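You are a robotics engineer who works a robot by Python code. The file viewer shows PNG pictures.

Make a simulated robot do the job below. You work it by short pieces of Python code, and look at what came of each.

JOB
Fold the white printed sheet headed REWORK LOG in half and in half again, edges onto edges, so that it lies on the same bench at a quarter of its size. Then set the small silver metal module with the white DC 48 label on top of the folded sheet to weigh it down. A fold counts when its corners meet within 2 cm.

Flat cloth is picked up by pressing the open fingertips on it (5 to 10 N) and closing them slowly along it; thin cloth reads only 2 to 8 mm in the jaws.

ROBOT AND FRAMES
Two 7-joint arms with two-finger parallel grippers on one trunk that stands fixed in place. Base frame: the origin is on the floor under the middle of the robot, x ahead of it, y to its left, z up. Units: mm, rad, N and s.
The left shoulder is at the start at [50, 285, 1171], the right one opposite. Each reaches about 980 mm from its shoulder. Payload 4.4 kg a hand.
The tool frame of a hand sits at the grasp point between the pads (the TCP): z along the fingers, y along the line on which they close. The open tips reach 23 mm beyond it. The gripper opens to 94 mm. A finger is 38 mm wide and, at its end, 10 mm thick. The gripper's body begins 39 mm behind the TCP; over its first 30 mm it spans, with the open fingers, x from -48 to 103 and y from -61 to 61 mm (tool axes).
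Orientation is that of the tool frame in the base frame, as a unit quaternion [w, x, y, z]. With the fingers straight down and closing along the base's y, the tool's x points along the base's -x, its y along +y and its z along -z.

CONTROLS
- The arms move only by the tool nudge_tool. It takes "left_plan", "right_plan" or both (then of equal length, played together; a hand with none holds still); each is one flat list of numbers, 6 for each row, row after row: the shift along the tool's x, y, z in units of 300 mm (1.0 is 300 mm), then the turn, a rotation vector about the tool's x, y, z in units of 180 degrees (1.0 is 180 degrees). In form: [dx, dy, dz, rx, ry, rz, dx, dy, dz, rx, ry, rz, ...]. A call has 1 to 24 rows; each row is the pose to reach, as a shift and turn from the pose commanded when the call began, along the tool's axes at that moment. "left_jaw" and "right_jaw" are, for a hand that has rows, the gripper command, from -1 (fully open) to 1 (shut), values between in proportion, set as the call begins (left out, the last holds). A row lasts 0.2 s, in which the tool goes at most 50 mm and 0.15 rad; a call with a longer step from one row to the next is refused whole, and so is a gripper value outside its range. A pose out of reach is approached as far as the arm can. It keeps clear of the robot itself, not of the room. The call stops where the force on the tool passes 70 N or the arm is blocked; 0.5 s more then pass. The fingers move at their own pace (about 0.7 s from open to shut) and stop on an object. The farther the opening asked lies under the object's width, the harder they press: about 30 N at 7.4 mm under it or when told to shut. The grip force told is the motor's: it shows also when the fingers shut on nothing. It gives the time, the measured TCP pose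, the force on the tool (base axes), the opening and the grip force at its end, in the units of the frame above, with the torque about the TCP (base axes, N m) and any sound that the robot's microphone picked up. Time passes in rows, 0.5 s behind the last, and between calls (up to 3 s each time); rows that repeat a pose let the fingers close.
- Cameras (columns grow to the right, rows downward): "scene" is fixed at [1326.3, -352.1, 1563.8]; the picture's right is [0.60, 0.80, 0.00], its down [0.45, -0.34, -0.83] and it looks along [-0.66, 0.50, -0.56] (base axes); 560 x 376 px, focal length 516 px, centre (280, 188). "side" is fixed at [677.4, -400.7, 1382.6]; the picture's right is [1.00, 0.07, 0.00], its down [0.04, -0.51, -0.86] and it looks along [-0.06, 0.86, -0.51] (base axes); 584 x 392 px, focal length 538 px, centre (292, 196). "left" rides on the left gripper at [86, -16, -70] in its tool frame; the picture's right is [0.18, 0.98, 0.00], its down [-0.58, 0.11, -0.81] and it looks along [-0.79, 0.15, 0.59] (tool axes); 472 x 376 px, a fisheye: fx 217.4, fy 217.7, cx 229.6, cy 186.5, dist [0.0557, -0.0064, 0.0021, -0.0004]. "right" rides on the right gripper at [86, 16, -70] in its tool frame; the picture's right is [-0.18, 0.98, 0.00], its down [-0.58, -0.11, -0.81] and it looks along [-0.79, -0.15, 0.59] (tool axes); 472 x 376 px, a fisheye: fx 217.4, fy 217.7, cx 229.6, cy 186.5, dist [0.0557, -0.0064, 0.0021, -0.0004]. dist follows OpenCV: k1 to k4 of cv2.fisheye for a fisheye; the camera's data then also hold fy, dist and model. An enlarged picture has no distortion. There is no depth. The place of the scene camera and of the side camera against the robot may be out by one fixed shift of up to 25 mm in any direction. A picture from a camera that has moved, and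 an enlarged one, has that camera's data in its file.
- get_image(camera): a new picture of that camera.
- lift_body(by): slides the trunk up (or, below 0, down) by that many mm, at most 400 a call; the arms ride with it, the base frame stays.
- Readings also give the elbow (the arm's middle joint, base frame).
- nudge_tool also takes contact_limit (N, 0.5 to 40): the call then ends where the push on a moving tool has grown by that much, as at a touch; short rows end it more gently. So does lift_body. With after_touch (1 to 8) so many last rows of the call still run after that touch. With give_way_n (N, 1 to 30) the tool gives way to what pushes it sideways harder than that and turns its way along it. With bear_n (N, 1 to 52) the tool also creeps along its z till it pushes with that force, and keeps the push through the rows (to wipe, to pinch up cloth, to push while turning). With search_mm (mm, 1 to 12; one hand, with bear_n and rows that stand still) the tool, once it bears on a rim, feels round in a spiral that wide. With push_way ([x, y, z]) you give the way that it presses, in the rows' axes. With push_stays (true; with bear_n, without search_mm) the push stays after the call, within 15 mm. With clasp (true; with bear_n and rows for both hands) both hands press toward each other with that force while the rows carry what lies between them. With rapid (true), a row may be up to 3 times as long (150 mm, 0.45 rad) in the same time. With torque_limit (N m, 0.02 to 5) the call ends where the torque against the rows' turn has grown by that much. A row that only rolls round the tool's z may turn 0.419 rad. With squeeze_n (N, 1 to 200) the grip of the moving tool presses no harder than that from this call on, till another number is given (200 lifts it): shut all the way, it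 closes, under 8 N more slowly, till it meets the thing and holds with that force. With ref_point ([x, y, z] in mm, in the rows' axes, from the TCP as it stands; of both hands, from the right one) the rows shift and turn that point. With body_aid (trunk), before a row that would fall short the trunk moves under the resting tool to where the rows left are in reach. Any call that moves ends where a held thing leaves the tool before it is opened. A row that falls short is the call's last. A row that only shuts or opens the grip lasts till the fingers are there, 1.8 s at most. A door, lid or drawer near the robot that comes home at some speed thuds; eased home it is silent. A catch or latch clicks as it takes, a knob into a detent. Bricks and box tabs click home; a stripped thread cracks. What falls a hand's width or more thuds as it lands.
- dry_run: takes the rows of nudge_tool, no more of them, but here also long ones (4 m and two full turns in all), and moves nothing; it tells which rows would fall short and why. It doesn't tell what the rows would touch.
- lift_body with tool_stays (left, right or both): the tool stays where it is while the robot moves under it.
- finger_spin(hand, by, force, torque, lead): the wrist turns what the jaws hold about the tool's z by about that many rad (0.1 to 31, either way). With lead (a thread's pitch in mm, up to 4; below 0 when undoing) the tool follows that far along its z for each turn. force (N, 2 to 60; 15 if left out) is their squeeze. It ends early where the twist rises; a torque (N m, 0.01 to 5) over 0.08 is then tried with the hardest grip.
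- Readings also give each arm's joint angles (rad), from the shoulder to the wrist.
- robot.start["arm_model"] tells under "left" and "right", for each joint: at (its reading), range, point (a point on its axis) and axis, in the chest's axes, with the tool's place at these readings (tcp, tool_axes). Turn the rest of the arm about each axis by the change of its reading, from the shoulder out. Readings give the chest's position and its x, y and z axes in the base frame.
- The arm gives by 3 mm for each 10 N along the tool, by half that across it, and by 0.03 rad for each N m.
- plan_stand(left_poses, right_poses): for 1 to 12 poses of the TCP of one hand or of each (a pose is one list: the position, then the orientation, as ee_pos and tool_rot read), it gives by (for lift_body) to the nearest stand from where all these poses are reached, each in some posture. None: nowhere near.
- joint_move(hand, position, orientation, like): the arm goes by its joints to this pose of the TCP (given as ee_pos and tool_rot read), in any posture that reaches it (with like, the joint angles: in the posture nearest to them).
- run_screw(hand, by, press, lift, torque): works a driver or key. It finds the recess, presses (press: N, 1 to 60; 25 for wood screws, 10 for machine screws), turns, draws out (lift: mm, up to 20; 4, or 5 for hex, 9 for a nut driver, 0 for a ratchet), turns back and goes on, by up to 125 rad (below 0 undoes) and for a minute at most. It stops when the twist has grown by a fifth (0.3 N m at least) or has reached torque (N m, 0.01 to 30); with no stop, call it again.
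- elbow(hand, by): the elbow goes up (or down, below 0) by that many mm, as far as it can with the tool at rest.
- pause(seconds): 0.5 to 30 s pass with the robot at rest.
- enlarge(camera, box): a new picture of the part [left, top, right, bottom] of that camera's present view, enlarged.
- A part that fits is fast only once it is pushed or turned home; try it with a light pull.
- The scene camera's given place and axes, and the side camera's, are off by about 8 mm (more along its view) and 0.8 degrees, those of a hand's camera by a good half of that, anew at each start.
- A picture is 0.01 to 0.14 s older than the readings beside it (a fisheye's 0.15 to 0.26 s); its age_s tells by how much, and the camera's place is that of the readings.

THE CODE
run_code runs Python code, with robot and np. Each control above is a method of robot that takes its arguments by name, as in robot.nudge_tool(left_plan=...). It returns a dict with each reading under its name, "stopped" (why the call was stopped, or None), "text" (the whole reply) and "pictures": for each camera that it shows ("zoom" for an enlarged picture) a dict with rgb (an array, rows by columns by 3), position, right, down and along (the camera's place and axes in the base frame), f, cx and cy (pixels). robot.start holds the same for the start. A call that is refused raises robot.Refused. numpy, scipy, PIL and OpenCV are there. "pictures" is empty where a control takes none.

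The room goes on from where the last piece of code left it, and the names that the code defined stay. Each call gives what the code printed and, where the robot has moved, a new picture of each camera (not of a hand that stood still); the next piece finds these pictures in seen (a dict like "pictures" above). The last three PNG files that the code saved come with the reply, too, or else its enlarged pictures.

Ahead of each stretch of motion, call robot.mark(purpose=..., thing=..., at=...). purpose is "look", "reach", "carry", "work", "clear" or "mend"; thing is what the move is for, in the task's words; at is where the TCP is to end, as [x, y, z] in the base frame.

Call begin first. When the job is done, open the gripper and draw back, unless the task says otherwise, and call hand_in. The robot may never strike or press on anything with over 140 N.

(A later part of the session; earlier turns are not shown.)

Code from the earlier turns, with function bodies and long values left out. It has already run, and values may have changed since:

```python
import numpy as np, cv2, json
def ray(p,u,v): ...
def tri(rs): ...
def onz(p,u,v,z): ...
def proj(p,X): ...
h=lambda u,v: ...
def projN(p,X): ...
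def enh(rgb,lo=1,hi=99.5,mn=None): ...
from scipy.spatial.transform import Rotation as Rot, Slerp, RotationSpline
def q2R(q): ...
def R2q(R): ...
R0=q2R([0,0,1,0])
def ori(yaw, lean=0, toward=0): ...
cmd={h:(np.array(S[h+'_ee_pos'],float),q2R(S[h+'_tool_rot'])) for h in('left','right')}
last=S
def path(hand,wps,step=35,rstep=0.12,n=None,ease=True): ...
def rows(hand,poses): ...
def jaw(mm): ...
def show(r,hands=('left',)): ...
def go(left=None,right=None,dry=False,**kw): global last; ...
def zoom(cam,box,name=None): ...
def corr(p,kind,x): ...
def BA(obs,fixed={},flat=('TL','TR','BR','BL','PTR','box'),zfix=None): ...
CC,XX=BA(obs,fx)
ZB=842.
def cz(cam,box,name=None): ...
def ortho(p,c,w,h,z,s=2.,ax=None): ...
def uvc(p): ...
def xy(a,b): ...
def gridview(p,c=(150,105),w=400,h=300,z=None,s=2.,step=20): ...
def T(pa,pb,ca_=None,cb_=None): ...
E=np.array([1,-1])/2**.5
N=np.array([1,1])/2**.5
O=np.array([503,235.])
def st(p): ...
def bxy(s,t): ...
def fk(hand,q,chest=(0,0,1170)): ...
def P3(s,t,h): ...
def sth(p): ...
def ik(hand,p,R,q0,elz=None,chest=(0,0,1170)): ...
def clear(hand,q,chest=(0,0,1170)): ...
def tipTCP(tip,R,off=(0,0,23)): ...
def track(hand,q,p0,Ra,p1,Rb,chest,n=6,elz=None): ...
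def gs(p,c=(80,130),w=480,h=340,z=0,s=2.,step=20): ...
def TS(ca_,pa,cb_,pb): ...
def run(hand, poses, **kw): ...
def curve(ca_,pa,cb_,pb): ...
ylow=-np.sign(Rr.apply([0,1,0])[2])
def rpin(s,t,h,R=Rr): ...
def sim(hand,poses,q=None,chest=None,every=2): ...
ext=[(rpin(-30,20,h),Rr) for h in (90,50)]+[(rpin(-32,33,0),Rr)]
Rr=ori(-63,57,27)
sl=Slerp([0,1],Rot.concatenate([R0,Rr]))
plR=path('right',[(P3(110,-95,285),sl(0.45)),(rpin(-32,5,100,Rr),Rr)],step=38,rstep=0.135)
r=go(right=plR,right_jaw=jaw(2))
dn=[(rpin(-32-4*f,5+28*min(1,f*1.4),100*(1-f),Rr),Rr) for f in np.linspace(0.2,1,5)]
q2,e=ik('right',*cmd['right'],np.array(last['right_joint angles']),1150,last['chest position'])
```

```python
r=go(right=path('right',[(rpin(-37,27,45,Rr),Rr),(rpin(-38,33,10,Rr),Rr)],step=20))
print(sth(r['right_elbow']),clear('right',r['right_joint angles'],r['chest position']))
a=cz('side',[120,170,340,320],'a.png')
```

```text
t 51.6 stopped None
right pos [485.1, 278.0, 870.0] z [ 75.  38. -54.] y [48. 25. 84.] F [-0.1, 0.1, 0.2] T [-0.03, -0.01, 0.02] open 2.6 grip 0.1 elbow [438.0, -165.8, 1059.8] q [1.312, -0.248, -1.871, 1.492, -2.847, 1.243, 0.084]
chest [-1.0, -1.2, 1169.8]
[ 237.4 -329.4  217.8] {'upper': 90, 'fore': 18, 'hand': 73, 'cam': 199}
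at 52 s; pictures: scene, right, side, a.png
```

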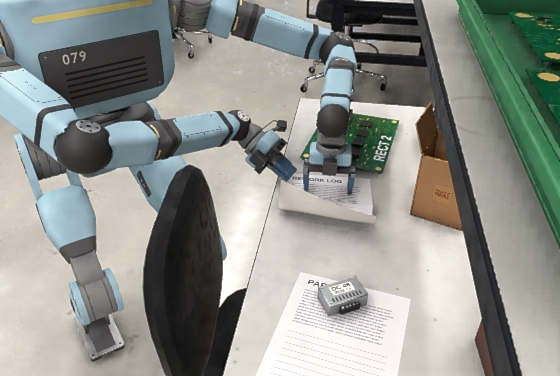

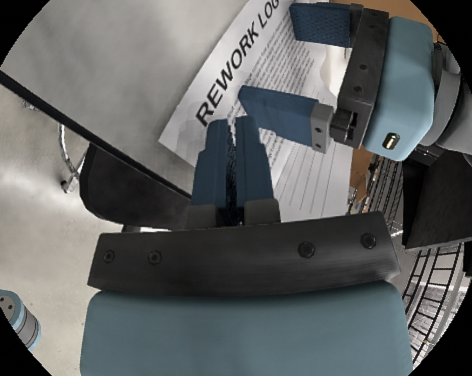

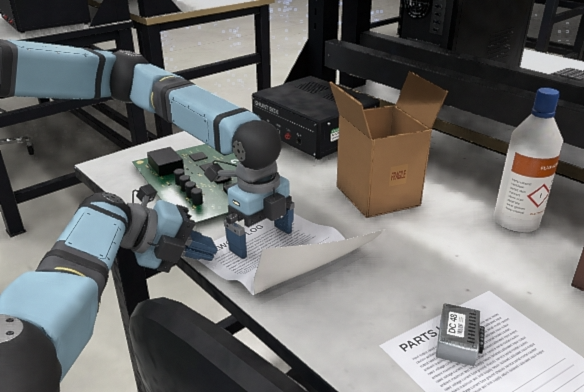

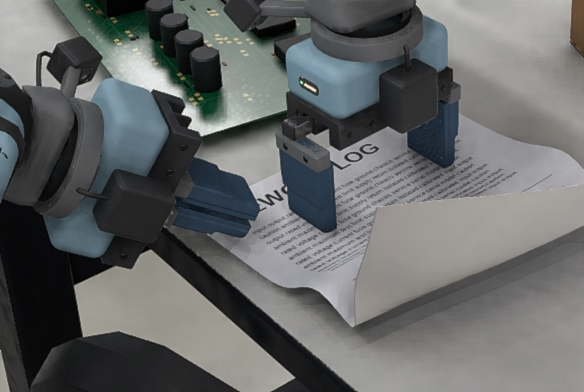

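```python
def downway(hand): return [float(x) for x in cmd[hand][1].inv().apply([0,0,-1])]
r=go(right=[(rpin(-38,33,h,Rr),Rr) for h in (6,3,0,-3,-6)],contact_limit=4)
robot.mark(purpose='work',thing='hold the top of the REWORK LOG sheet down',at=r['right_ee_pos'])
r=go(right=[cmd['right']]*4,bear_n=6,push_way=downway('right'),push_stays=True)
print(r['text'][-600:]);print(sth(np.array(r['right_ee_pos'])+q2R(r['right_tool_rot']).apply((0,ylow*8,22))))
```

```text
t 53.1 stopped stopped in row 5 (right hand): the force on the tool changed by as much as was asked; the commanded pose now lies on the row's line, as far along as the tool got
right pos [486.6, 279.5, 864.2] z [ 75.  38. -54.] y [48. 25. 84.] F [0.3, -0.9, 1.1] T [-0.01, -0.02, 0.01] open 2.3 grip 0.0 elbow [438.0, -162.8, 1057.0] q [1.302, -0.25, -1.88, 1.484, -2.859, 1.236, 0.091]
chest [-0.9, -1.2, 1169.7]
t 54.1 stopped None
right pos [486.5, 279.3, 863.7] z [ 75.  38. -54.] y [48. 25. 84.] F [-2.4, -1.0, 7.2] T [0.05, -0.04, 0.03] open 1.5 grip 0.0 elbow [435.1, -163.1, 1057.4] q [1.3, -0.25, -1.881, 1.482, -2.862, 1.232, 0.093]
chest [-1.3, -1.4, 1169.8]
.0, 1039.1]
right_ee_pos: [486.5, 279.3, 863.7]
right_tool_rot: [0.249, 0.458, 0.749, 0.409]
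right_force: [-2.4, -1.0, 7.2]
right_mean force: [-1.7, -0.21, 5.31]
right_still pressing with: 6
right_torque: [0.05, -0.04, 0.03]
right_opening: 1.5
right_finger_force: 0.0
right_joint angles: [1.3, -0.25, -1.881, 1.482, -2.862, 1.232, 0.093]
right_elbow: [435.1, -163.1, 1057.4]
right joints allow a turn about the tool's z of: [2.793, -3.491]
trunk travel left (down, up): [-249.0, 315.0]
chest position: [-1.3, -1.4, 1169.8]
chest axes: [[1.0, 0.0, 0.0008], [0.0, 1.0, 0.0004], [-0.0008, -0.0004, 1.0]]
[-38.7  33.2   3.1]
at 54 s; pictures: scene, right, side
```

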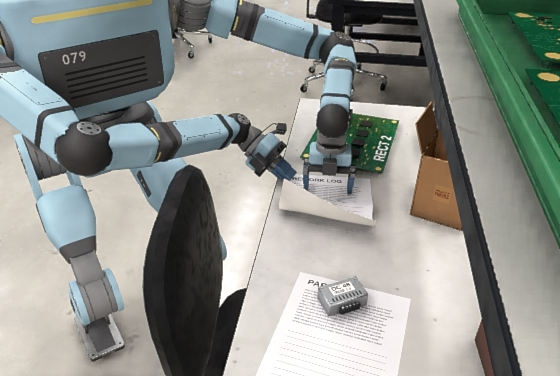

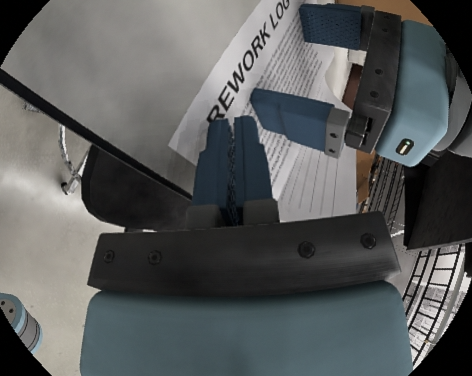

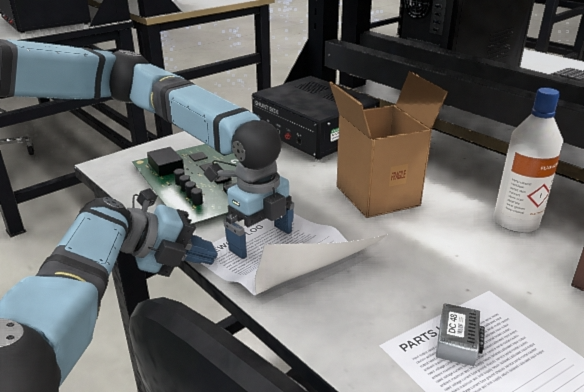

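```python
p0=cmd['left'][0]
Rg=ori(-133,12,135)
pl=path('left',[(p0+[0,0,45],ori(-52)),(P3(40,133,140),ori(-95,4,135)),(P3(140,133,155),Rg)],step=30,rstep=0.14)
d=go(left=pl,dry=True)
robot.mark(purpose='reach',thing='bottom edge of the REWORK LOG sheet',at=P3(140,133,90).tolist())
r=run('left',pl,left_jaw=jaw(56))
print(r['right_force'],r.get('right_still pressing with'))
a=cz('side',[180,170,420,331],'a.png');b=cz('scene',[262,150,412,250],'b.png')
```

```text
every row is in reach
t 58.0 stopped None
left pos [695.1, 230.2, 994.5] z [-14.  14. -98.] y [ 72. -67. -20.] F [0.1, 0.2, 0.1] T [0.01, 0.02, 0.0] open 55.4 grip 0.0 elbow [423.7, 475.9, 1134.9] q [1.463, 0.518, -1.438, 1.311, 1.463, -1.827, -1.536]
chest [-0.6, -0.4, 1173.6]
[0.9, -0.1, 5.9] 6
at 58 s; pictures: scene, left, side, a.png, b.png
```

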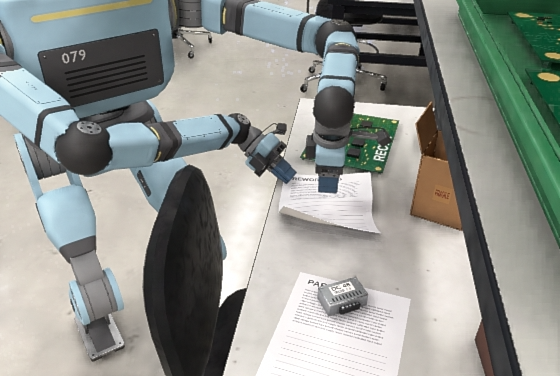

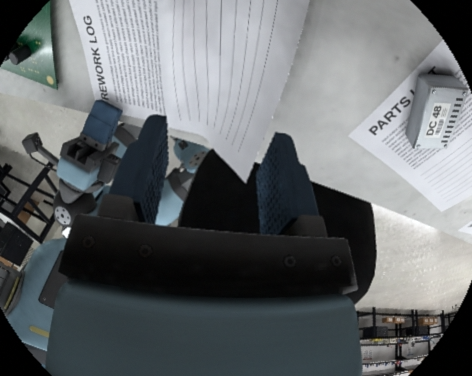

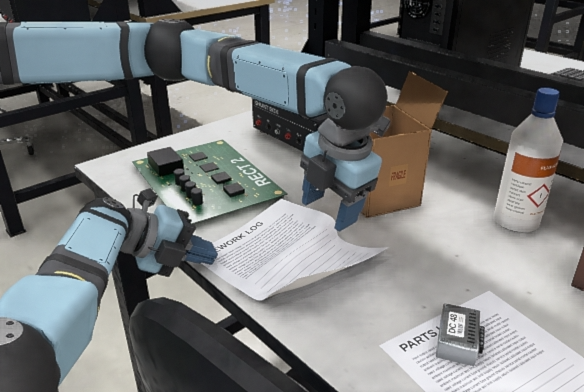

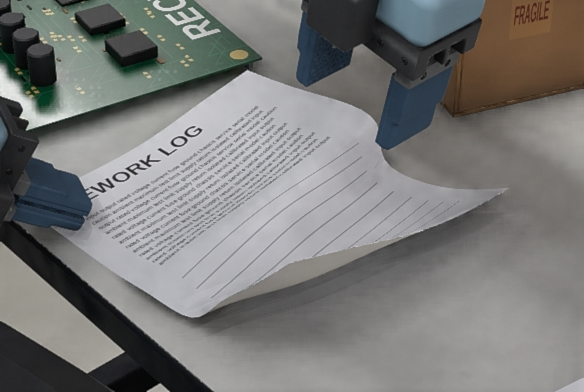

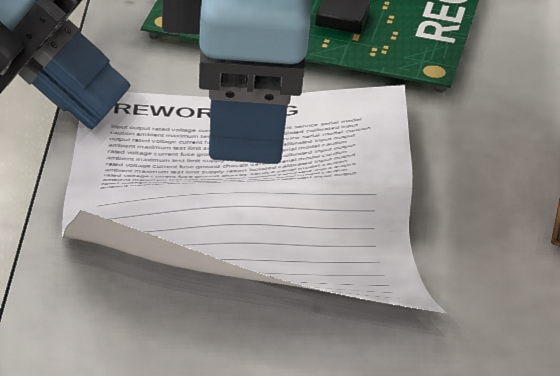

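```python
print('BL',TS(a,(288,262),b,(80,211)),'BR',TS(a,(508,188),b,(447,313)),'TR',TS(a,(247,70),b,(405,85)))
c=cz('left',[180,0,340,200],'c.png');lc=corr(seen['left'],'left',CC['left'])
a2=cz('side',[250,225,400,315],'a.png')
```

```text
BL (array([166.2,  45.4,  77.6]), 0.9) BR (array([156.1, 252.7,  23.5]), 0.4) TR (array([-87.4, 226.9,  17.2]), 0.5)
at 58 s; pictures: c.png, a.png
```

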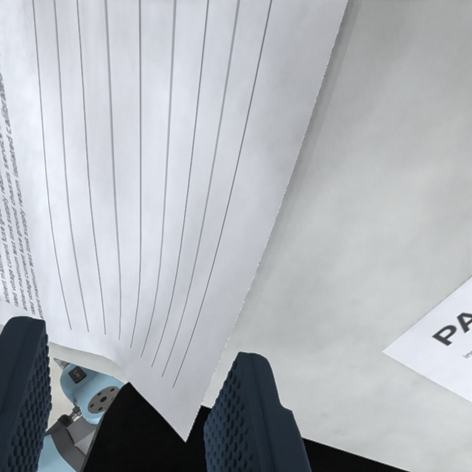

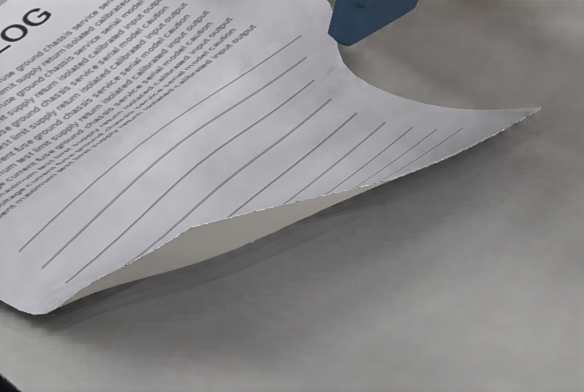

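```python
ec=[(186,443),(205,395),(232,338),(262,260),(295,170),(325,75),(349,0)]
print('side');o1=curve(c,ec,a2,[(190,228),(240,217),(300,203),(360,187),(420,168),(480,140),(541,107)])
print('scene');o2=curve(c,ec,b,[(80,211),(130,229),(190,251),(250,273),(320,290),(385,302),(447,313)])
print('line9');o3=curve(c,[(174,388),(215,250),(245,130),(271,0)],a2,[(365,187),(410,162),(462,128)])
print(TS(c,(186,443),b,(80,211)),TS(c,(186,443),a2,(190,228)))
```

```text
side
(186, 443) [168.4  45.8  79.2] 0.1
(205, 395) [168.1  77.8  68.5] 0.0
(232, 338) [169.7 111.6  59.5] 0.1
(262, 260) [168.5 146.5  49. ] 0.0
(295, 170) [166.8 178.4  41.5] 0.1
(325, 75) [163.7 203.8  35.1] 0.0
(349, 0) [161.8 220.2  32.2] 0.0
scene
(186, 443) [168.6  45.4  78.5] 0.2
(205, 395) [168.2  77.   67.8] 0.2
(232, 338) [169.9 110.6  58.2] 0.0
(262, 260) [169.  145.4  46.6] 0.0
(295, 170) [167.1 177.9  39.4] 0.1
(325, 75) [163.9 203.6  33.9] 0.2
(349, 0) [162.  220.3  30.7] 0.1
line9
(174, 388) [168.1 103.1  80.5] 22.3
(215, 250) [152.2 142.8  38.8] 5.3
(245, 130) [143.9 180.7  22.3] 0.0
(271, 0) [138.4 214.3  17. ] 0.0
(array([168.6,  45.4,  78.5]), 0.2) (array([168.1,  44.9,  78.8]), 0.6)
at 58 s; pictures: none, as the robot has not moved
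```

```python
def V3(s,t,h): return np.r_[s*E+t*N,h]
def frame(xv,zv):
    x=np.array(xv,float);x/=np.linalg.norm(x);z=np.array(zv,float);z-=x*(z@x);z/=np.linalg.norm(z)
    return Rot.from_matrix(np.c_[x,np.cross(z,x),z])
Rg=frame(V3(-0.035,0.957,-0.285),V3(-0.37,-0.28,-0.885))
em=P3(169,148,47)
yg=Rg.apply([0,1,0]);zg=Rg.apply([0,0,1]);print(st(O+yg[:2]),yg[2])
pg=em+zg*1-yg*5
pl=path('left',[(pg-zg*48,Rg),(pg,Rg)],step=20,rstep=0.11)
d=go(left=pl,dry=True)
if 'every row' in d['text']:
    robot.mark(purpose='reach',thing='bottom edge of the REWORK LOG sheet',at=pg.tolist())
    r=run('left',pl,left_jaw=jaw(38))
    a=cz('side',[220,190,420,324],'a.png');c=cz('left',[140,60,310,230],'c.png')
```

```text
[ 0.9 -0.1] -0.3644701967103646
every row is in reach
t 60.1 stopped None
left pos [725.1, 225.3, 889.5] z [-46.   6. -89.] y [ 61. -71. -37.] F [-0.7, -0.3, 0.0] T [0.02, 0.01, 0.04] open 37.9 grip 0.0 elbow [444.4, 398.3, 1081.0] q [1.354, 0.323, -1.477, 0.852, 1.587, -1.899, -1.824]
chest [0.3, -0.6, 1166.8]
at 60 s; pictures: scene, left, side, a.png, c.png
```

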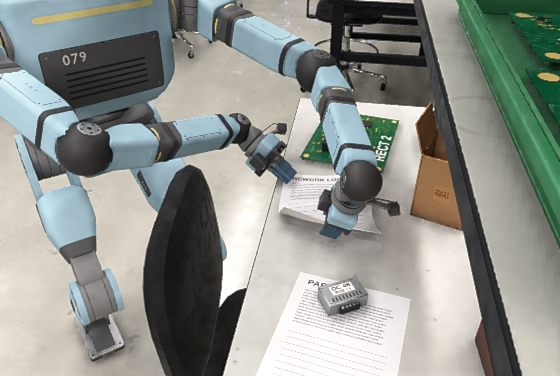

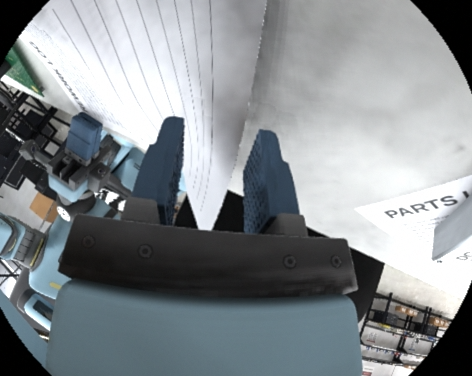

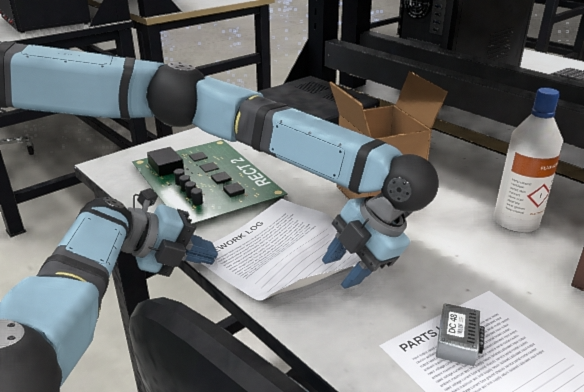

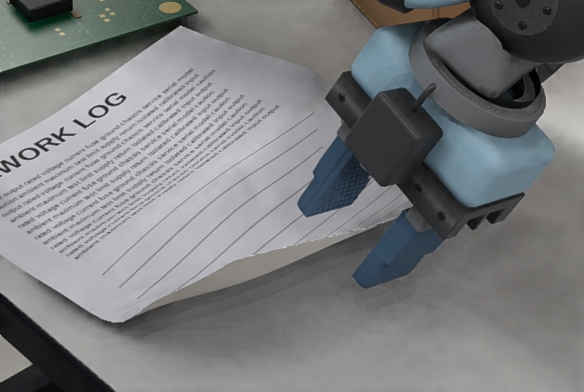

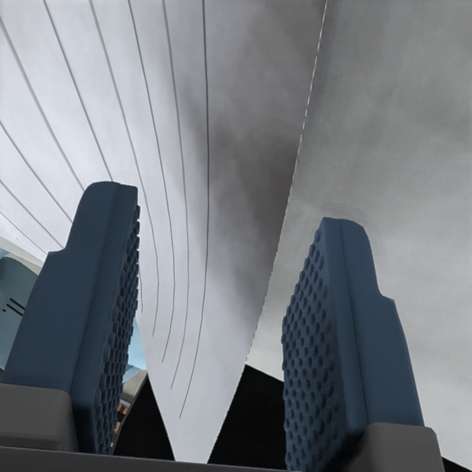

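```python
r=go(left=[cmd['left']],left_jaw=1,squeeze_n=25)
print(r['right_force'],r.get('right_still pressing with'))
a=cz('side',[190,180,430,341],'a.png');c=cz('left',[110,0,340,230],'c.png');b=cz('scene',[262,150,412,250],'b.png')
```

```text
t 61.4 stopped None
left pos [722.7, 224.9, 890.8] z [-46.   6. -89.] y [ 61. -70. -37.] F [-2.8, 0.3, 2.3] T [0.01, 0.1, 0.15] open 1.5 grip 29.9 elbow [445.5, 403.1, 1084.8] q [1.354, 0.325, -1.475, 0.857, 1.588, -1.901, -1.813]
chest [-0.1, -0.5, 1166.8]
[1.2, 0.0, 7.3] 6
at 61 s; pictures: scene, left, side, a.png, c.png, b.png
```

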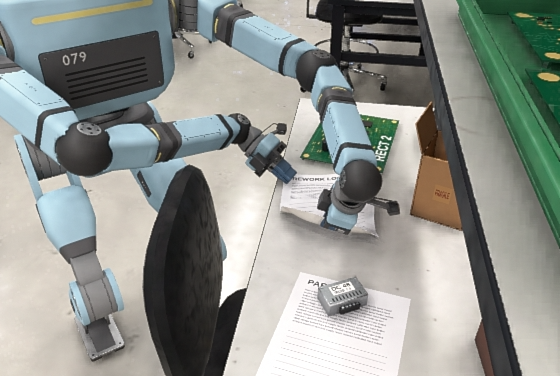

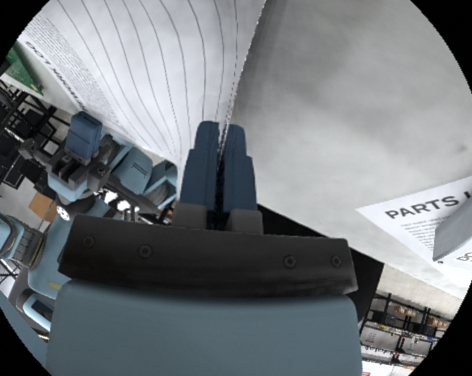

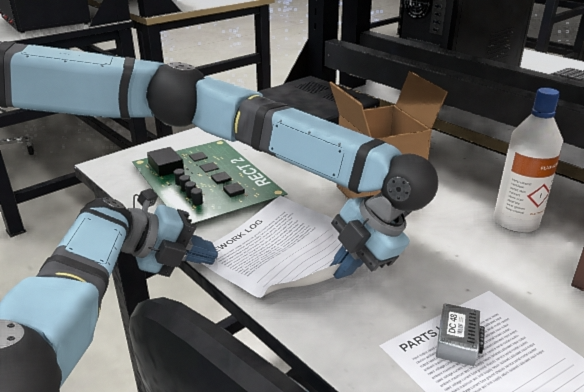

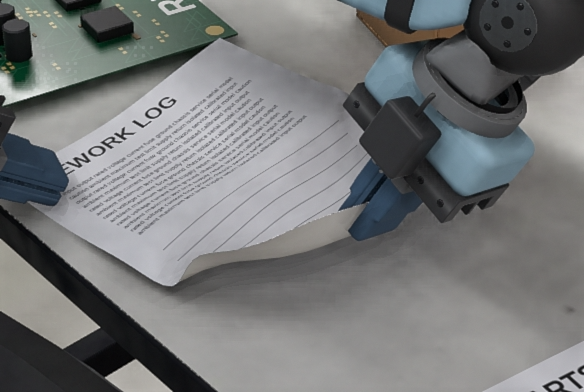

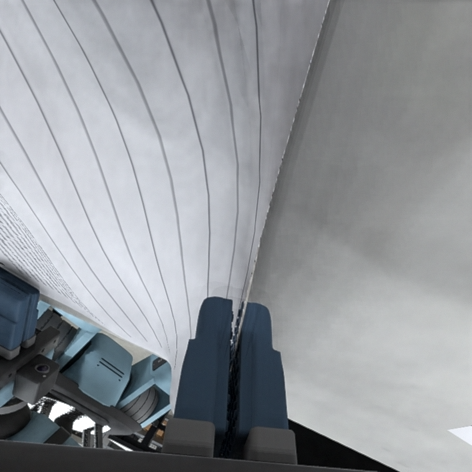

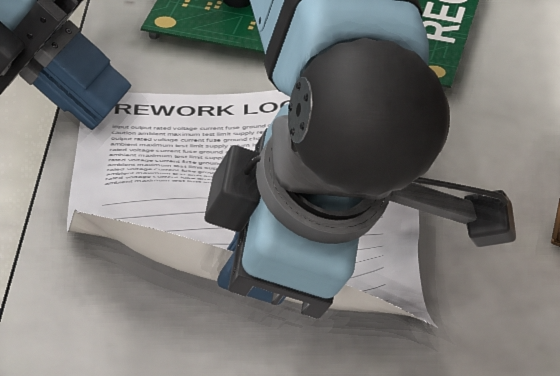

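```python
def totool(hand,X): return q2R(last[hand+'_tool_rot']).inv().apply(np.array(X)-np.array(last[hand+'_ee_pos']))
x,e=tri([ray(a,245,246),ray(b,74,210)]);print('BL',sth(x),e,totool('left',x))
def onplane(cam,uv,p,n):
    o,d=ray(cam,*uv);return o+d*((p-o)@n)/(d@n)
pT=np.array(last['left_ee_pos']);RT=q2R(last['left_tool_rot'])
for uv in [(364,205),(330,213),(290,230)]: print('edge',totool('left',onplane(a,uv,pT,RT.apply([0,1,0]))))
for uv in [(438,328),(400,314),(345,291),(218,261),(170,242)]: print('edge b',totool('left',onplane(b,uv,pT,RT.apply([0,1,0]))))
print('TR',TS(a,(219,39),b,(405,86)))
rc=corr(robot.get_image(camera='right')['pictures']['right'],'right',CC['right'])
z=cz('right',[140,60,300,200],'a.png')
print(r['text'])
```

```text
BL [155.8  40.2  69.1] [0.1, 0.1] [-108.9   -6.7   14.6]
edge [-23.4  -0.   -4.2]
edge [-56.8  -0.   -6.7]
edge [-87.5  -0.   -0.9]
edge b [108.2  -0.    9.6]
edge b [84.2 -0.   7.1]
edge b [48.9 -0.   0.8]
edge b [-23.4  -0.   10.4]
edge b [-53.2  -0.    6. ]
TR (array([-91.5, 227.5,  17.6]), 3.7)
time_s: 61.4
left_ee_pos: [722.7, 224.9, 890.8]
left_tool_rot: [-0.12, 0.899, 0.367, -0.206]
left_force: [-2.8, 0.3, 2.3]
left_mean force: [-0.7, -0.15, 0.46]
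left_torque: [0.01, 0.1, 0.15]
left_opening: 1.5
left_finger_force: 29.9
left_joint angles: [1.354, 0.325, -1.475, 0.857, 1.588, -1.901, -1.813]
left_elbow: [445.5, 403.1, 1084.8]
right_ee_pos: [486.5, 279.1, 862.1]
right_tool_rot: [0.25, 0.458, 0.749, 0.409]
right_force: [1.2, 0.0, 7.3]
right_mean force: [0.03, 0.53, 6.54]
right_still pressing with: 6
right_torque: [0.08, -0.09, 0.04]
right_opening: 1.2
right_finger_force: 0.0
right_joint angles: [1.302, -0.248, -1.88, 1.484, -2.864, 1.234, 0.093]
right_elbow: [437.6, -163.3, 1054.8]
left joints allow a turn about the tool's z of: [1.047, -4.712]
trunk travel left (down, up): [-249.0, 315.0]
chest position: [-0.1, -0.5, 1166.8]
chest axes: [[1.0, 0.0, 0.0008], [0.0, 1.0, 0.0003], [-0.0008, -0.0003, 1.0]]
at 61 s; pictures: a.png
```

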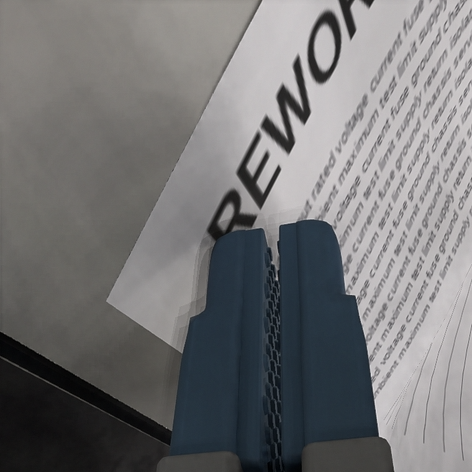

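```python
zz=corr(z,'right',np.zeros(6));print('TL',sth(onz(z,106,301,ZB+1)))
M=np.array([-78,120.]);th=np.radians(3)
def fpose(a_,h_,lean,b_=0,M=None,th_=None):
    # fingertip centre at distance a_ from the fixed edge, height h_; lean>0: hand leans to the far side
    M=globals()['M'] if M is None else M; t_=th if th_ is None else th_
    d=np.degrees(t_);R=ori(-135+d,lean,135+d)
    s_=M+a_*np.array([np.cos(t_),np.sin(t_)])+b_*np.array([-np.sin(t_),np.cos(t_)])
    return tipTCP(P3(*s_,h_),R),R
def arc(R_,el): return 53+R_*np.cos(np.radians(el)),R_*np.sin(np.radians(el))
pl=path('left',[fpose(232,55,24,10),fpose(*arc(197,30),24)],step=14,rstep=0.08)
d=go(left=pl,dry=True)
if 'every row' in d['text']:
    robot.mark(purpose='work',thing='first fold of the REWORK LOG sheet',at=fpose(24,6,-33)[0].tolist())
    r=run('left',pl)
    print(r['right_force'],r.get('right_still pressing with'))
    a=cz('side',[180,150,440,325],'a.png');b=cz('scene',[262,140,412,240],'b.png')
```

```text
TL [-78.3  13.9   1. ]
every row is in reach
t 63.4 stopped None
left pos [705.2, 220.3, 959.9] z [-30.  27. -91.] y [ 68. -61. -41.] F [-1.7, 0.7, -0.6] T [-0.06, 0.1, 0.1] open 1.5 grip 29.8 elbow [446.5, 427.0, 1159.5] q [1.541, 0.391, -1.682, 1.121, 1.604, -1.866, -1.569]
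chest [-0.1, -0.2, 1169.2]
[1.9, -0.8, 5.3] 6
at 63 s; pictures: scene, left, side, a.png, b.png
```

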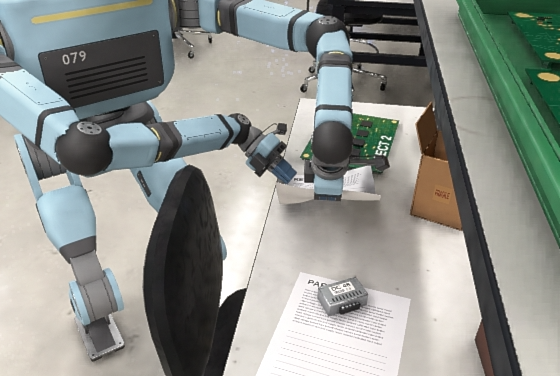

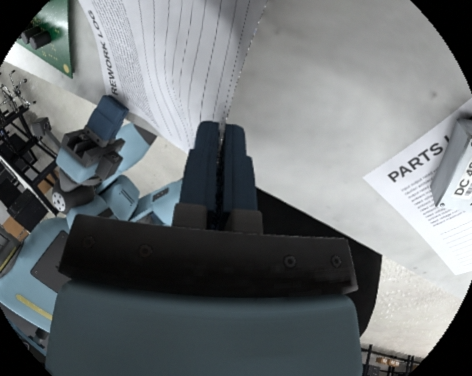

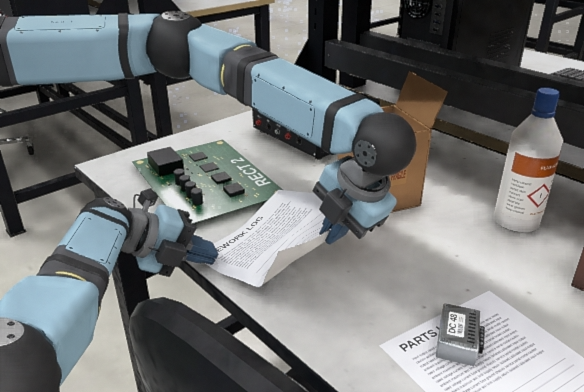

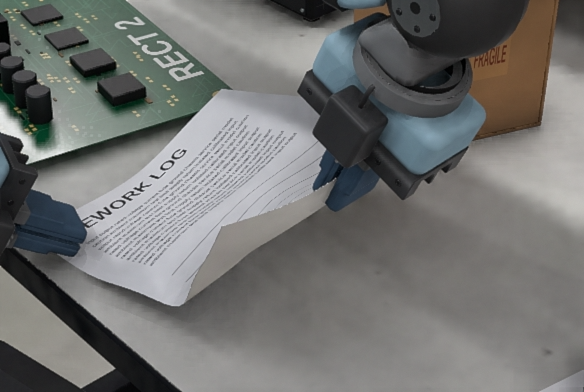

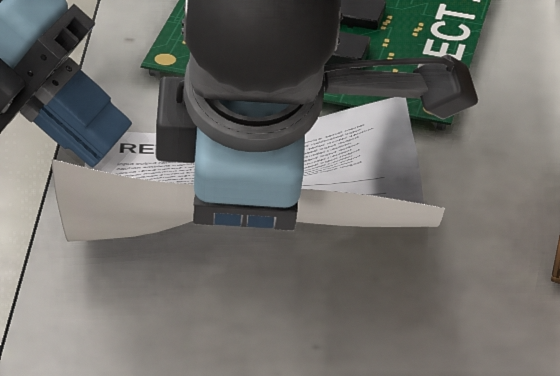

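```python
print('TR',TS(a,(219,90),b,(405,97)),'BL',TS(a,(221,227),b,(53,160)),'valley',TS(a,(180,305),b,(68,240)))
pT=np.array(last['left_ee_pos']);RT=q2R(last['left_tool_rot'])
print('BR',totool('left',onplane(b,(445,208),pT,RT.apply([0,1,0]))),'BL',totool('left',tri([ray(a,221,227),ray(b,53,160)])[0]))
z=cz('right',[130,0,390,260],'a.png');c=cz('left',[60,0,300,200],'c.png')
print(r['text'][:420])
```

```text
TR (array([-97.3, 225.4,  31.6]), 1.1) BL (array([146.9,  26.8, 121.2]), 0.3) valley (array([100.2,  28.2,  31.7]), 0.2)
BR [109.1   0.    6.8] BL [-105.2  -12.9    2.4]
time_s: 63.4
left_ee_pos: [705.2, 220.3, 959.9]
left_tool_rot: [-0.189, 0.893, 0.401, -0.086]
left_force: [-1.7, 0.7, -0.6]
left_torque: [-0.06, 0.1, 0.1]
left_opening: 1.5
left_finger_force: 29.8
left_joint angles: [1.541, 0.391, -1.682, 1.121, 1.604, -1.866, -1.569]
left_elbow: [446.5, 427.0, 1159.5]
right_ee_pos: [486.9, 279.5, 862.2]
right_tool_rot: [0.252, 0.458, 0.748, 0.409]
right_force: [1.9, -0.8, 5.3]
right
at 63 s; pictures: a.png, c.png
```

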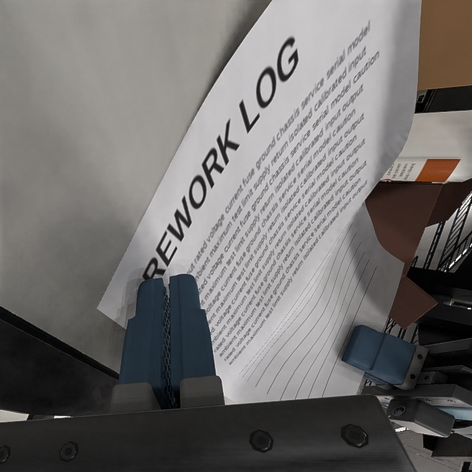

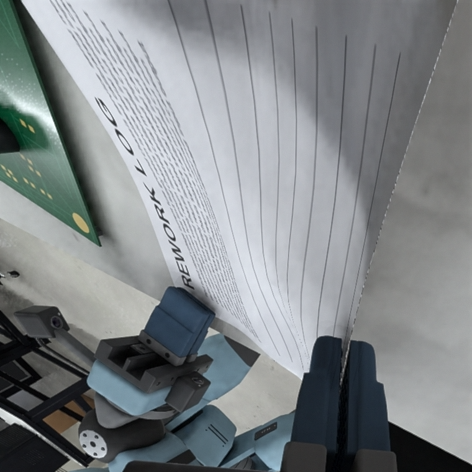

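```python
pl=[fpose(*arc(R_,29),24) for R_ in (199,201,203,205,207,209)]
r=go(left=pl,contact_limit=4)
print(r['right_force'],r.get('right_still pressing with'),sth(np.array(r['left_ee_pos'])+q2R(r['left_tool_rot']).apply([0,0,23])))
a=cz('side',[180,150,440,325],'a.png');b=cz('scene',[262,140,412,240],'b.png')
```

```text
t 65.0 stopped None
left pos [713.4, 212.7, 961.7] z [-31.  26. -91.] y [ 68. -61. -41.] F [-5.2, 0.4, -2.0] T [-0.12, 0.19, 0.16] open 1.5 grip 29.7 elbow [449.1, 412.8, 1161.4] q [1.566, 0.356, -1.712, 1.07, 1.637, -1.864, -1.587]
chest [-0.2, 1.1, 1162.2]
[3.9, 0.0, 7.4] 6 [155.2 132.3  98.7]
at 65 s; pictures: scene, left, side, a.png, b.png
```

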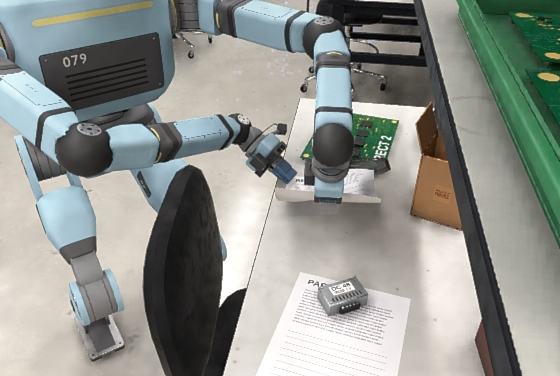

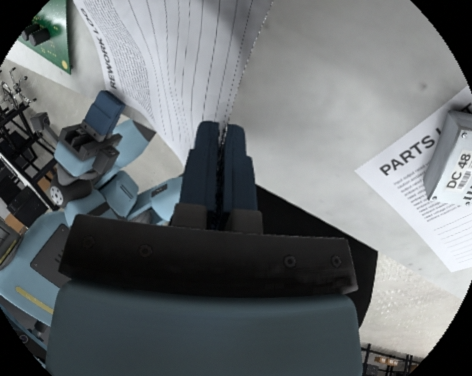

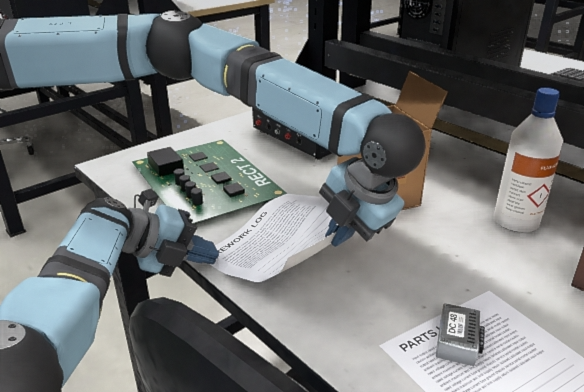

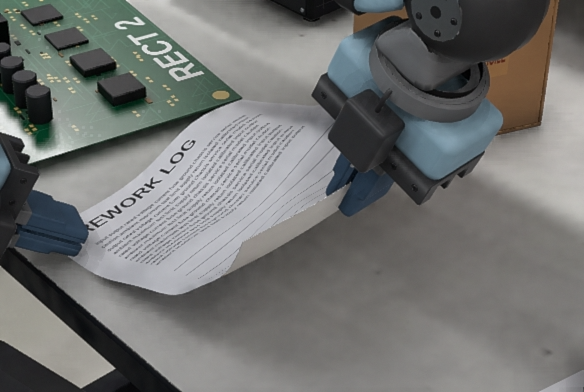

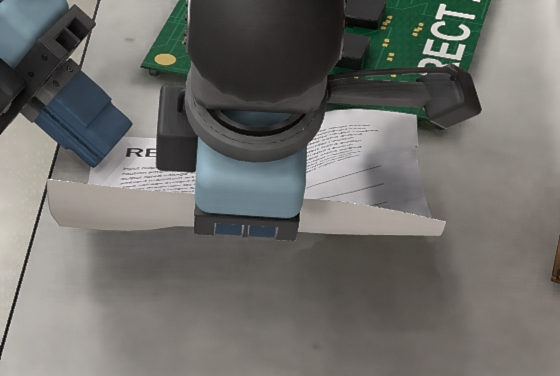

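```python
pl=path('left',[fpose(185,118,8),fpose(130,118,-13),fpose(82,92,-30)],step=18,rstep=0.10)
d=go(left=pl,dry=True)
if 'every row' in d['text']:
    r=run('left',pl)
    print(r['right_force'],r.get('right_still pressing with'))
    a=cz('side',[160,160,380,308],'a.png');b=cz('scene',[255,135,405,235],'b.png')
```

```text
every row is in reach
t 68.5 stopped None
left pos [586.3, 328.1, 951.0] z [ 38. -33. -86.] y [ 65. -58.  50.] F [0.1, 0.5, -0.2] T [0.02, 0.0, -0.02] open 1.5 grip 30.1 elbow [238.4, 660.9, 1125.8] q [1.401, 1.148, -1.536, 1.962, 1.405, -0.963, -1.463]
chest [-0.7, -0.1, 1159.6]
[0.5, -0.2, 6.2] 6
at 69 s; pictures: scene, left, side, a.png, b.png
```

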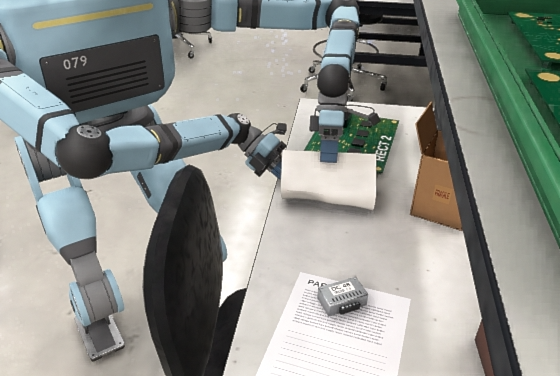

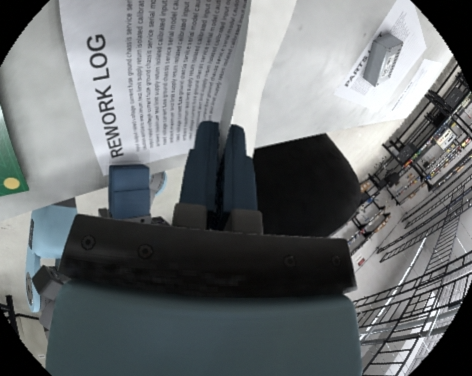

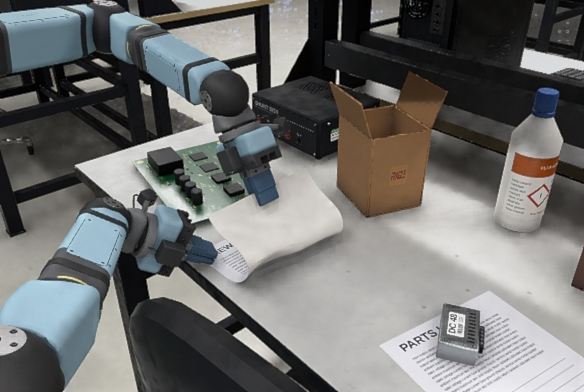

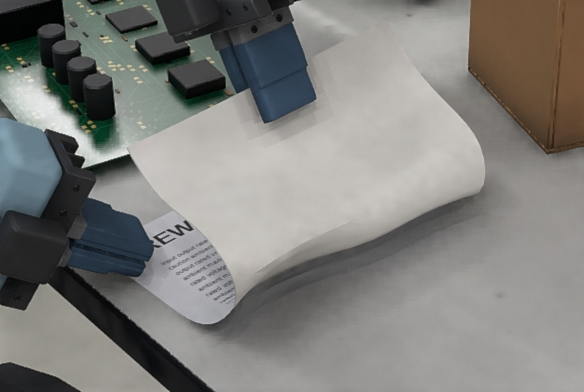

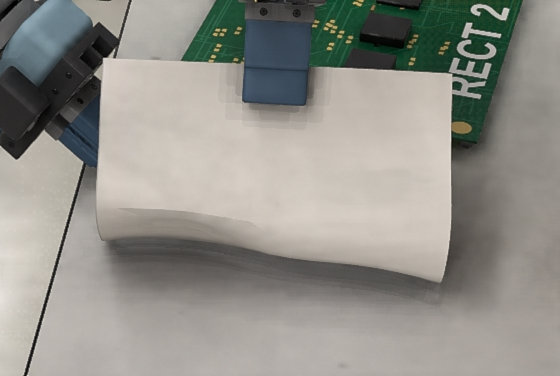

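```python
for n,p,q in [('BL',(128,149),(104,58)),('BR',(385,19),(451,73))]:
    x,e=tri([ray(a,*p),ray(b,*q)]);print(n,sth(x),e,totool('left',x))
print(clear('right',last['right_joint angles'],last['chest position']))
c=cz('left',[30,0,240,200],'c.png');z=cz('right',[140,0,400,260],'a.png')
gs(corr(seen['left'],'left',CC['left']),c=(-20,120),w=240,h=260,s=2.5).save('b.png')
```

```text
BL [ -8.8  16.9 106. ] [0.1, 0.1] [-107.5   -8.4   -1.6]
BR [-24.5 230.3 108.3] [1.0, 1.0] [106.4 -10.3  -5. ]
{'upper': 86, 'fore': 14, 'hand': 71, 'cam': 197}
at 69 s; pictures: c.png, a.png, b.png
```

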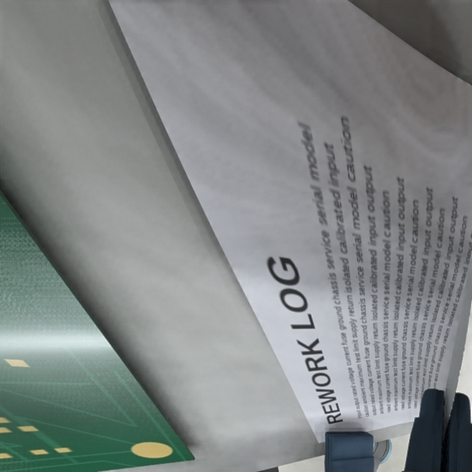

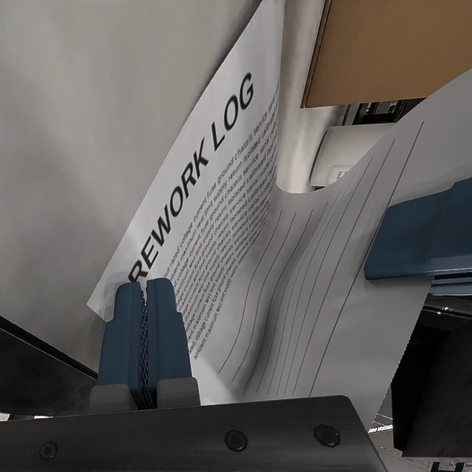

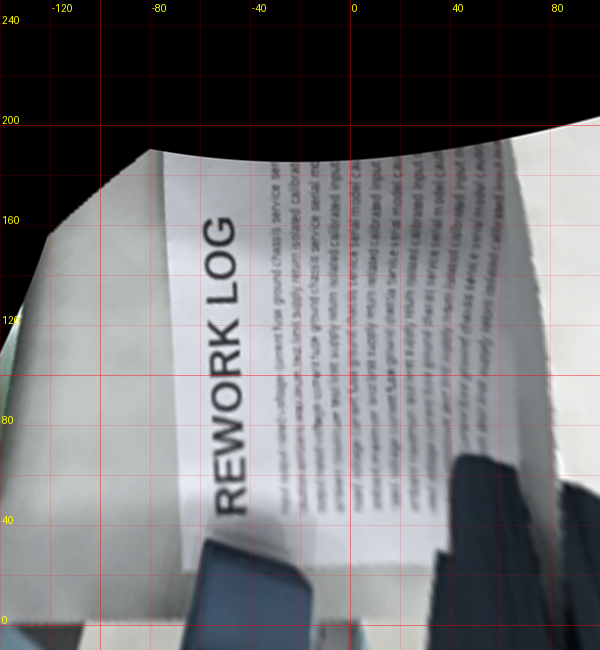

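```python
M=np.array([-72,130.]);th=np.radians(1.7)
pl=path('left',[fpose(45,52,-33),fpose(32,13,-33)],step=15,rstep=0.08)
r=run('left',pl)
print(r['right_force'],r.get('right_still pressing with'))
r=go(left=[fpose(31,h,-33) for h in (10,7,5,3,1)],contact_limit=4)
print(sth(np.array(r['left_ee_pos'])+q2R(r['left_tool_rot']).apply([0,0,23])))
a=cz('side',[160,170,360,304],'a.png');b=cz('scene',[260,145,395,235],'b.png');z=cz('right',[140,0,400,260],'c.png')
```

```text
t 70.7 stopped None
left pos [559.9, 365.1, 873.2] z [ 40. -38. -83.] y [ 61. -57.  55.] F [0.2, 0.4, 1.1] T [-0.09, 0.03, -0.07] open 1.9 grip 29.9 elbow [199.0, 676.1, 1107.4] q [1.243, 1.241, -1.573, 1.96, 1.363, -0.74, -1.581]
chest [-1.0, -0.4, 1159.5]
[0.3, -0.6, 6.8] 6
t 71.9 stopped stopped in row 3 (left hand): the force on the tool changed by as much as was asked; the commanded pose now lies on the row's line, as far along as the tool got
left pos [557.3, 365.8, 869.8] z [ 40. -38. -83.] y [ 61. -57.  55.] F [0.7, 1.3, 2.4] T [-0.05, -0.04, 0.02] open 1.8 grip 30.1 elbow [195.7, 677.6, 1110.7] q [1.237, 1.243, -1.574, 1.963, 1.347, -0.737, -1.574]
chest [-0.9, -0.2, 1159.5]
[-41.4 131.3   8.6]
at 72 s; pictures: scene, left, side, a.png, b.png, c.png
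```

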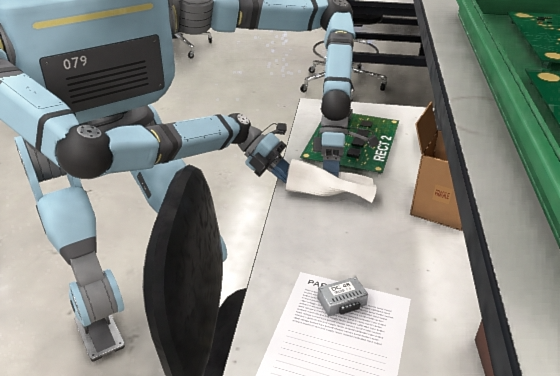

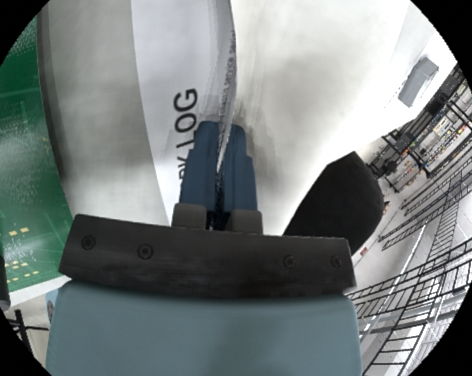

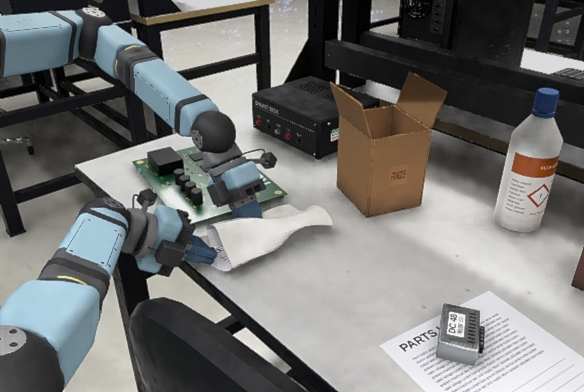

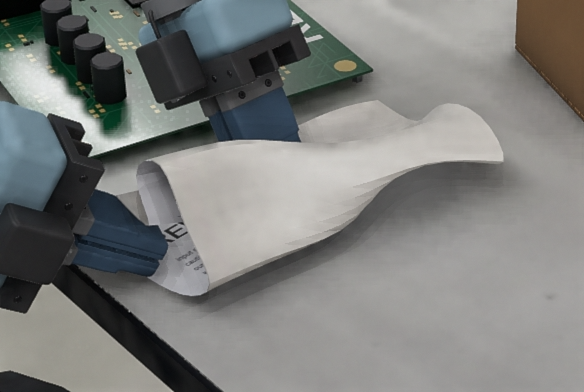

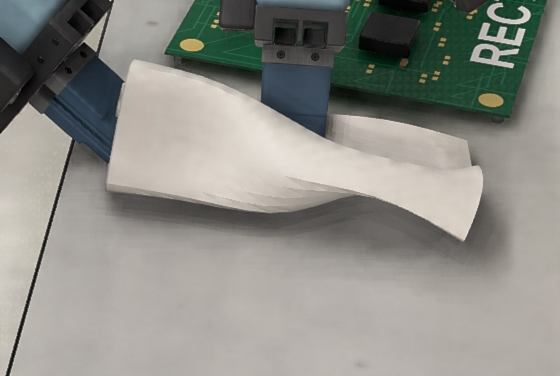

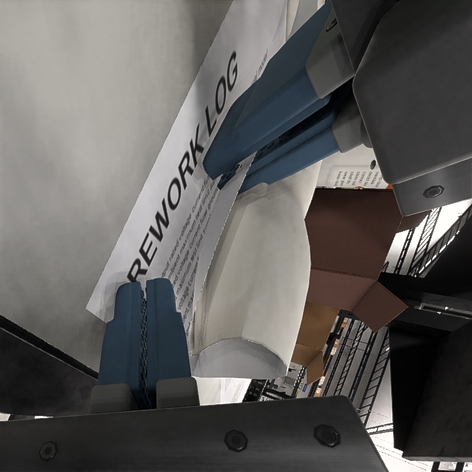

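```python
a=cz('side',[190,210,270,280],'a.png');z=cz('right',[200,90,330,230],'b.png');c=cz('left',[120,0,330,230],'c.png')
```

```text
at 72 s; pictures: a.png, b.png, c.png
```

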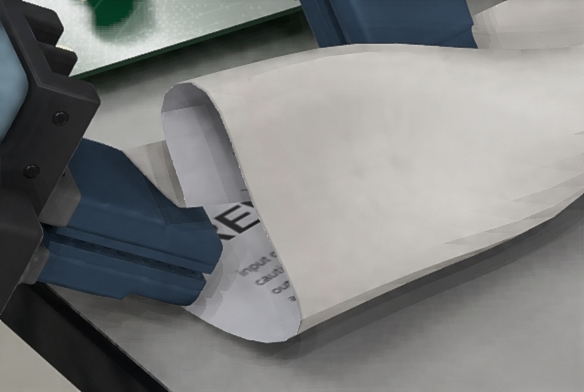

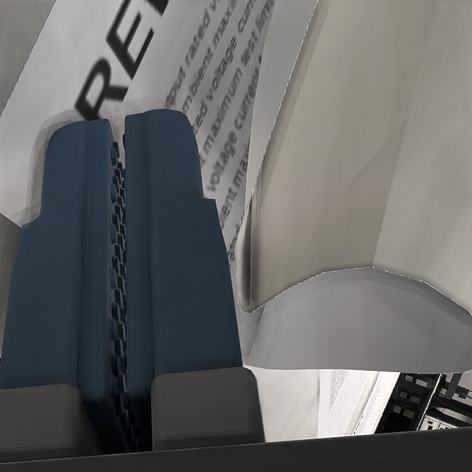

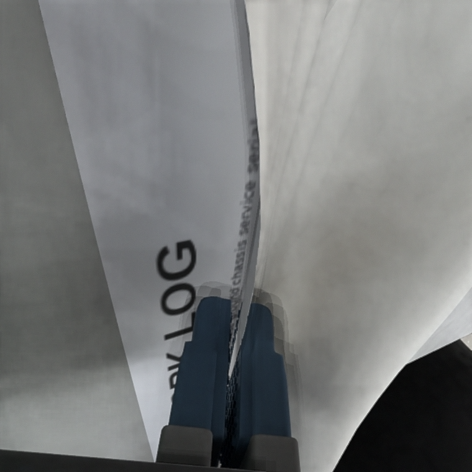

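```python
print('BL',TS(a,(186,207),z,(247,313)))
_=curve(z,[(247,313),(285,288),(330,270),(372,267),(420,280),(465,305)],a,[(186,207),(172,160),(162,115),(166,93),(182,83),(205,92),(225,125)])
a1=cz('side',[160,170,360,304]);b1=cz('scene',[260,145,395,235])
print('BR',TS(a1,(377,100),b1,(467,139)),'loop back',TS(a1,(503,160),b1,(463,241)),TS(a1,(445,103),b1,(478,166)),'front apex',TS(a1,(208,290),b1,(107,190)))
```

```text
BL (array([-29.8,  28.9,  30.9]), 0.1)
(247, 313) [-29.8  28.9  30.9] 0.1
(285, 288) [-39.5  32.1  37.7] 0.0
(330, 270) [-46.5  34.6  44.6] 0.0
(372, 267) [-49.6  35.7  50.3] 0.1
(420, 280) [-30.6  43.9  55.1] 0.0
(465, 305) [-42.6  37.2  62.9] 0.0
BR (array([-72.3, 232.8,  10. ]), 0.1) loop back (array([ 46.7, 230.8,  22. ]), 1.2) (array([-11.9, 237.4,  32.8]), 0.9) front apex (array([23.8, 29.9, 16.3]), 0.3)
at 72 s; pictures: 153_zoom.png, 154_zoom.png
```

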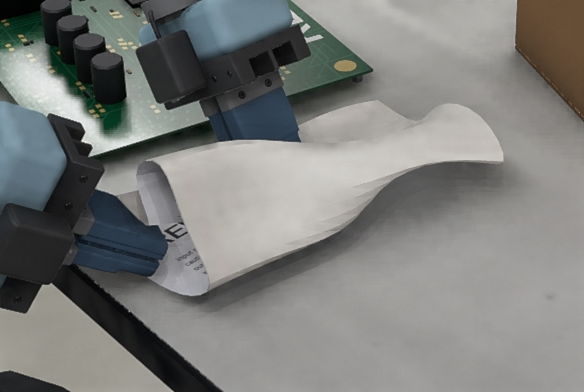

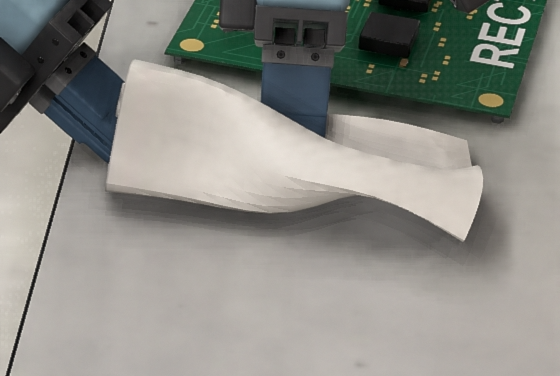

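```python
r=go(left=[cmd['left']]*4,bear_n=6,push_way=downway('left'),push_stays=True)
cmd['right']=(np.array(r['right_ee_pos']),q2R(r['right_tool_rot']))
robot.mark(purpose='mend',thing='unroll the near corner of the REWORK LOG sheet',at=rpin(-86,30,9,Rr).tolist())
r=run('right',path('right',[(rpin(-42,33,8,Rr),Rr),(rpin(-86,30,9,Rr),Rr)],step=9))
print(r['left_force'],r.get('left_still pressing with'),clear('right',r['right_joint angles'],r['chest position']))
a=cz('side',[150,170,350,304],'a.png');b=cz('scene',[260,145,395,235],'b.png');z=cz('right',[140,0,400,260],'c.png')
```

```text
t 72.8 stopped None
left pos [557.5, 365.5, 869.7] z [ 40. -38. -83.] y [ 61. -57.  55.] F [-1.1, 2.5, 5.8] T [-0.07, -0.05, -0.02] open 1.8 grip 30.2 elbow [196.7, 679.0, 1105.0] q [1.236, 1.241, -1.573, 1.962, 1.347, -0.735, -1.576]
chest [-1.1, -0.3, 1159.6]
t 74.5 stopped None
right pos [450.4, 310.5, 867.1] z [ 75.  38. -54.] y [48. 25. 84.] F [-0.4, 0.2, 0.1] T [-0.02, 0.01, 0.01] open 2.4 grip 0.1 elbow [421.8, -127.7, 1047.2] q [1.297, -0.333, -1.862, 1.466, -2.84, 1.304, 0.089]
chest [-0.7, -0.1, 1159.5]
[0.0, 0.1, 4.9] 6 {'upper': 70, 'fore': 30, 'hand': 108, 'cam': 232}
at 75 s; pictures: scene, right, side, a.png, b.png, c.png
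```

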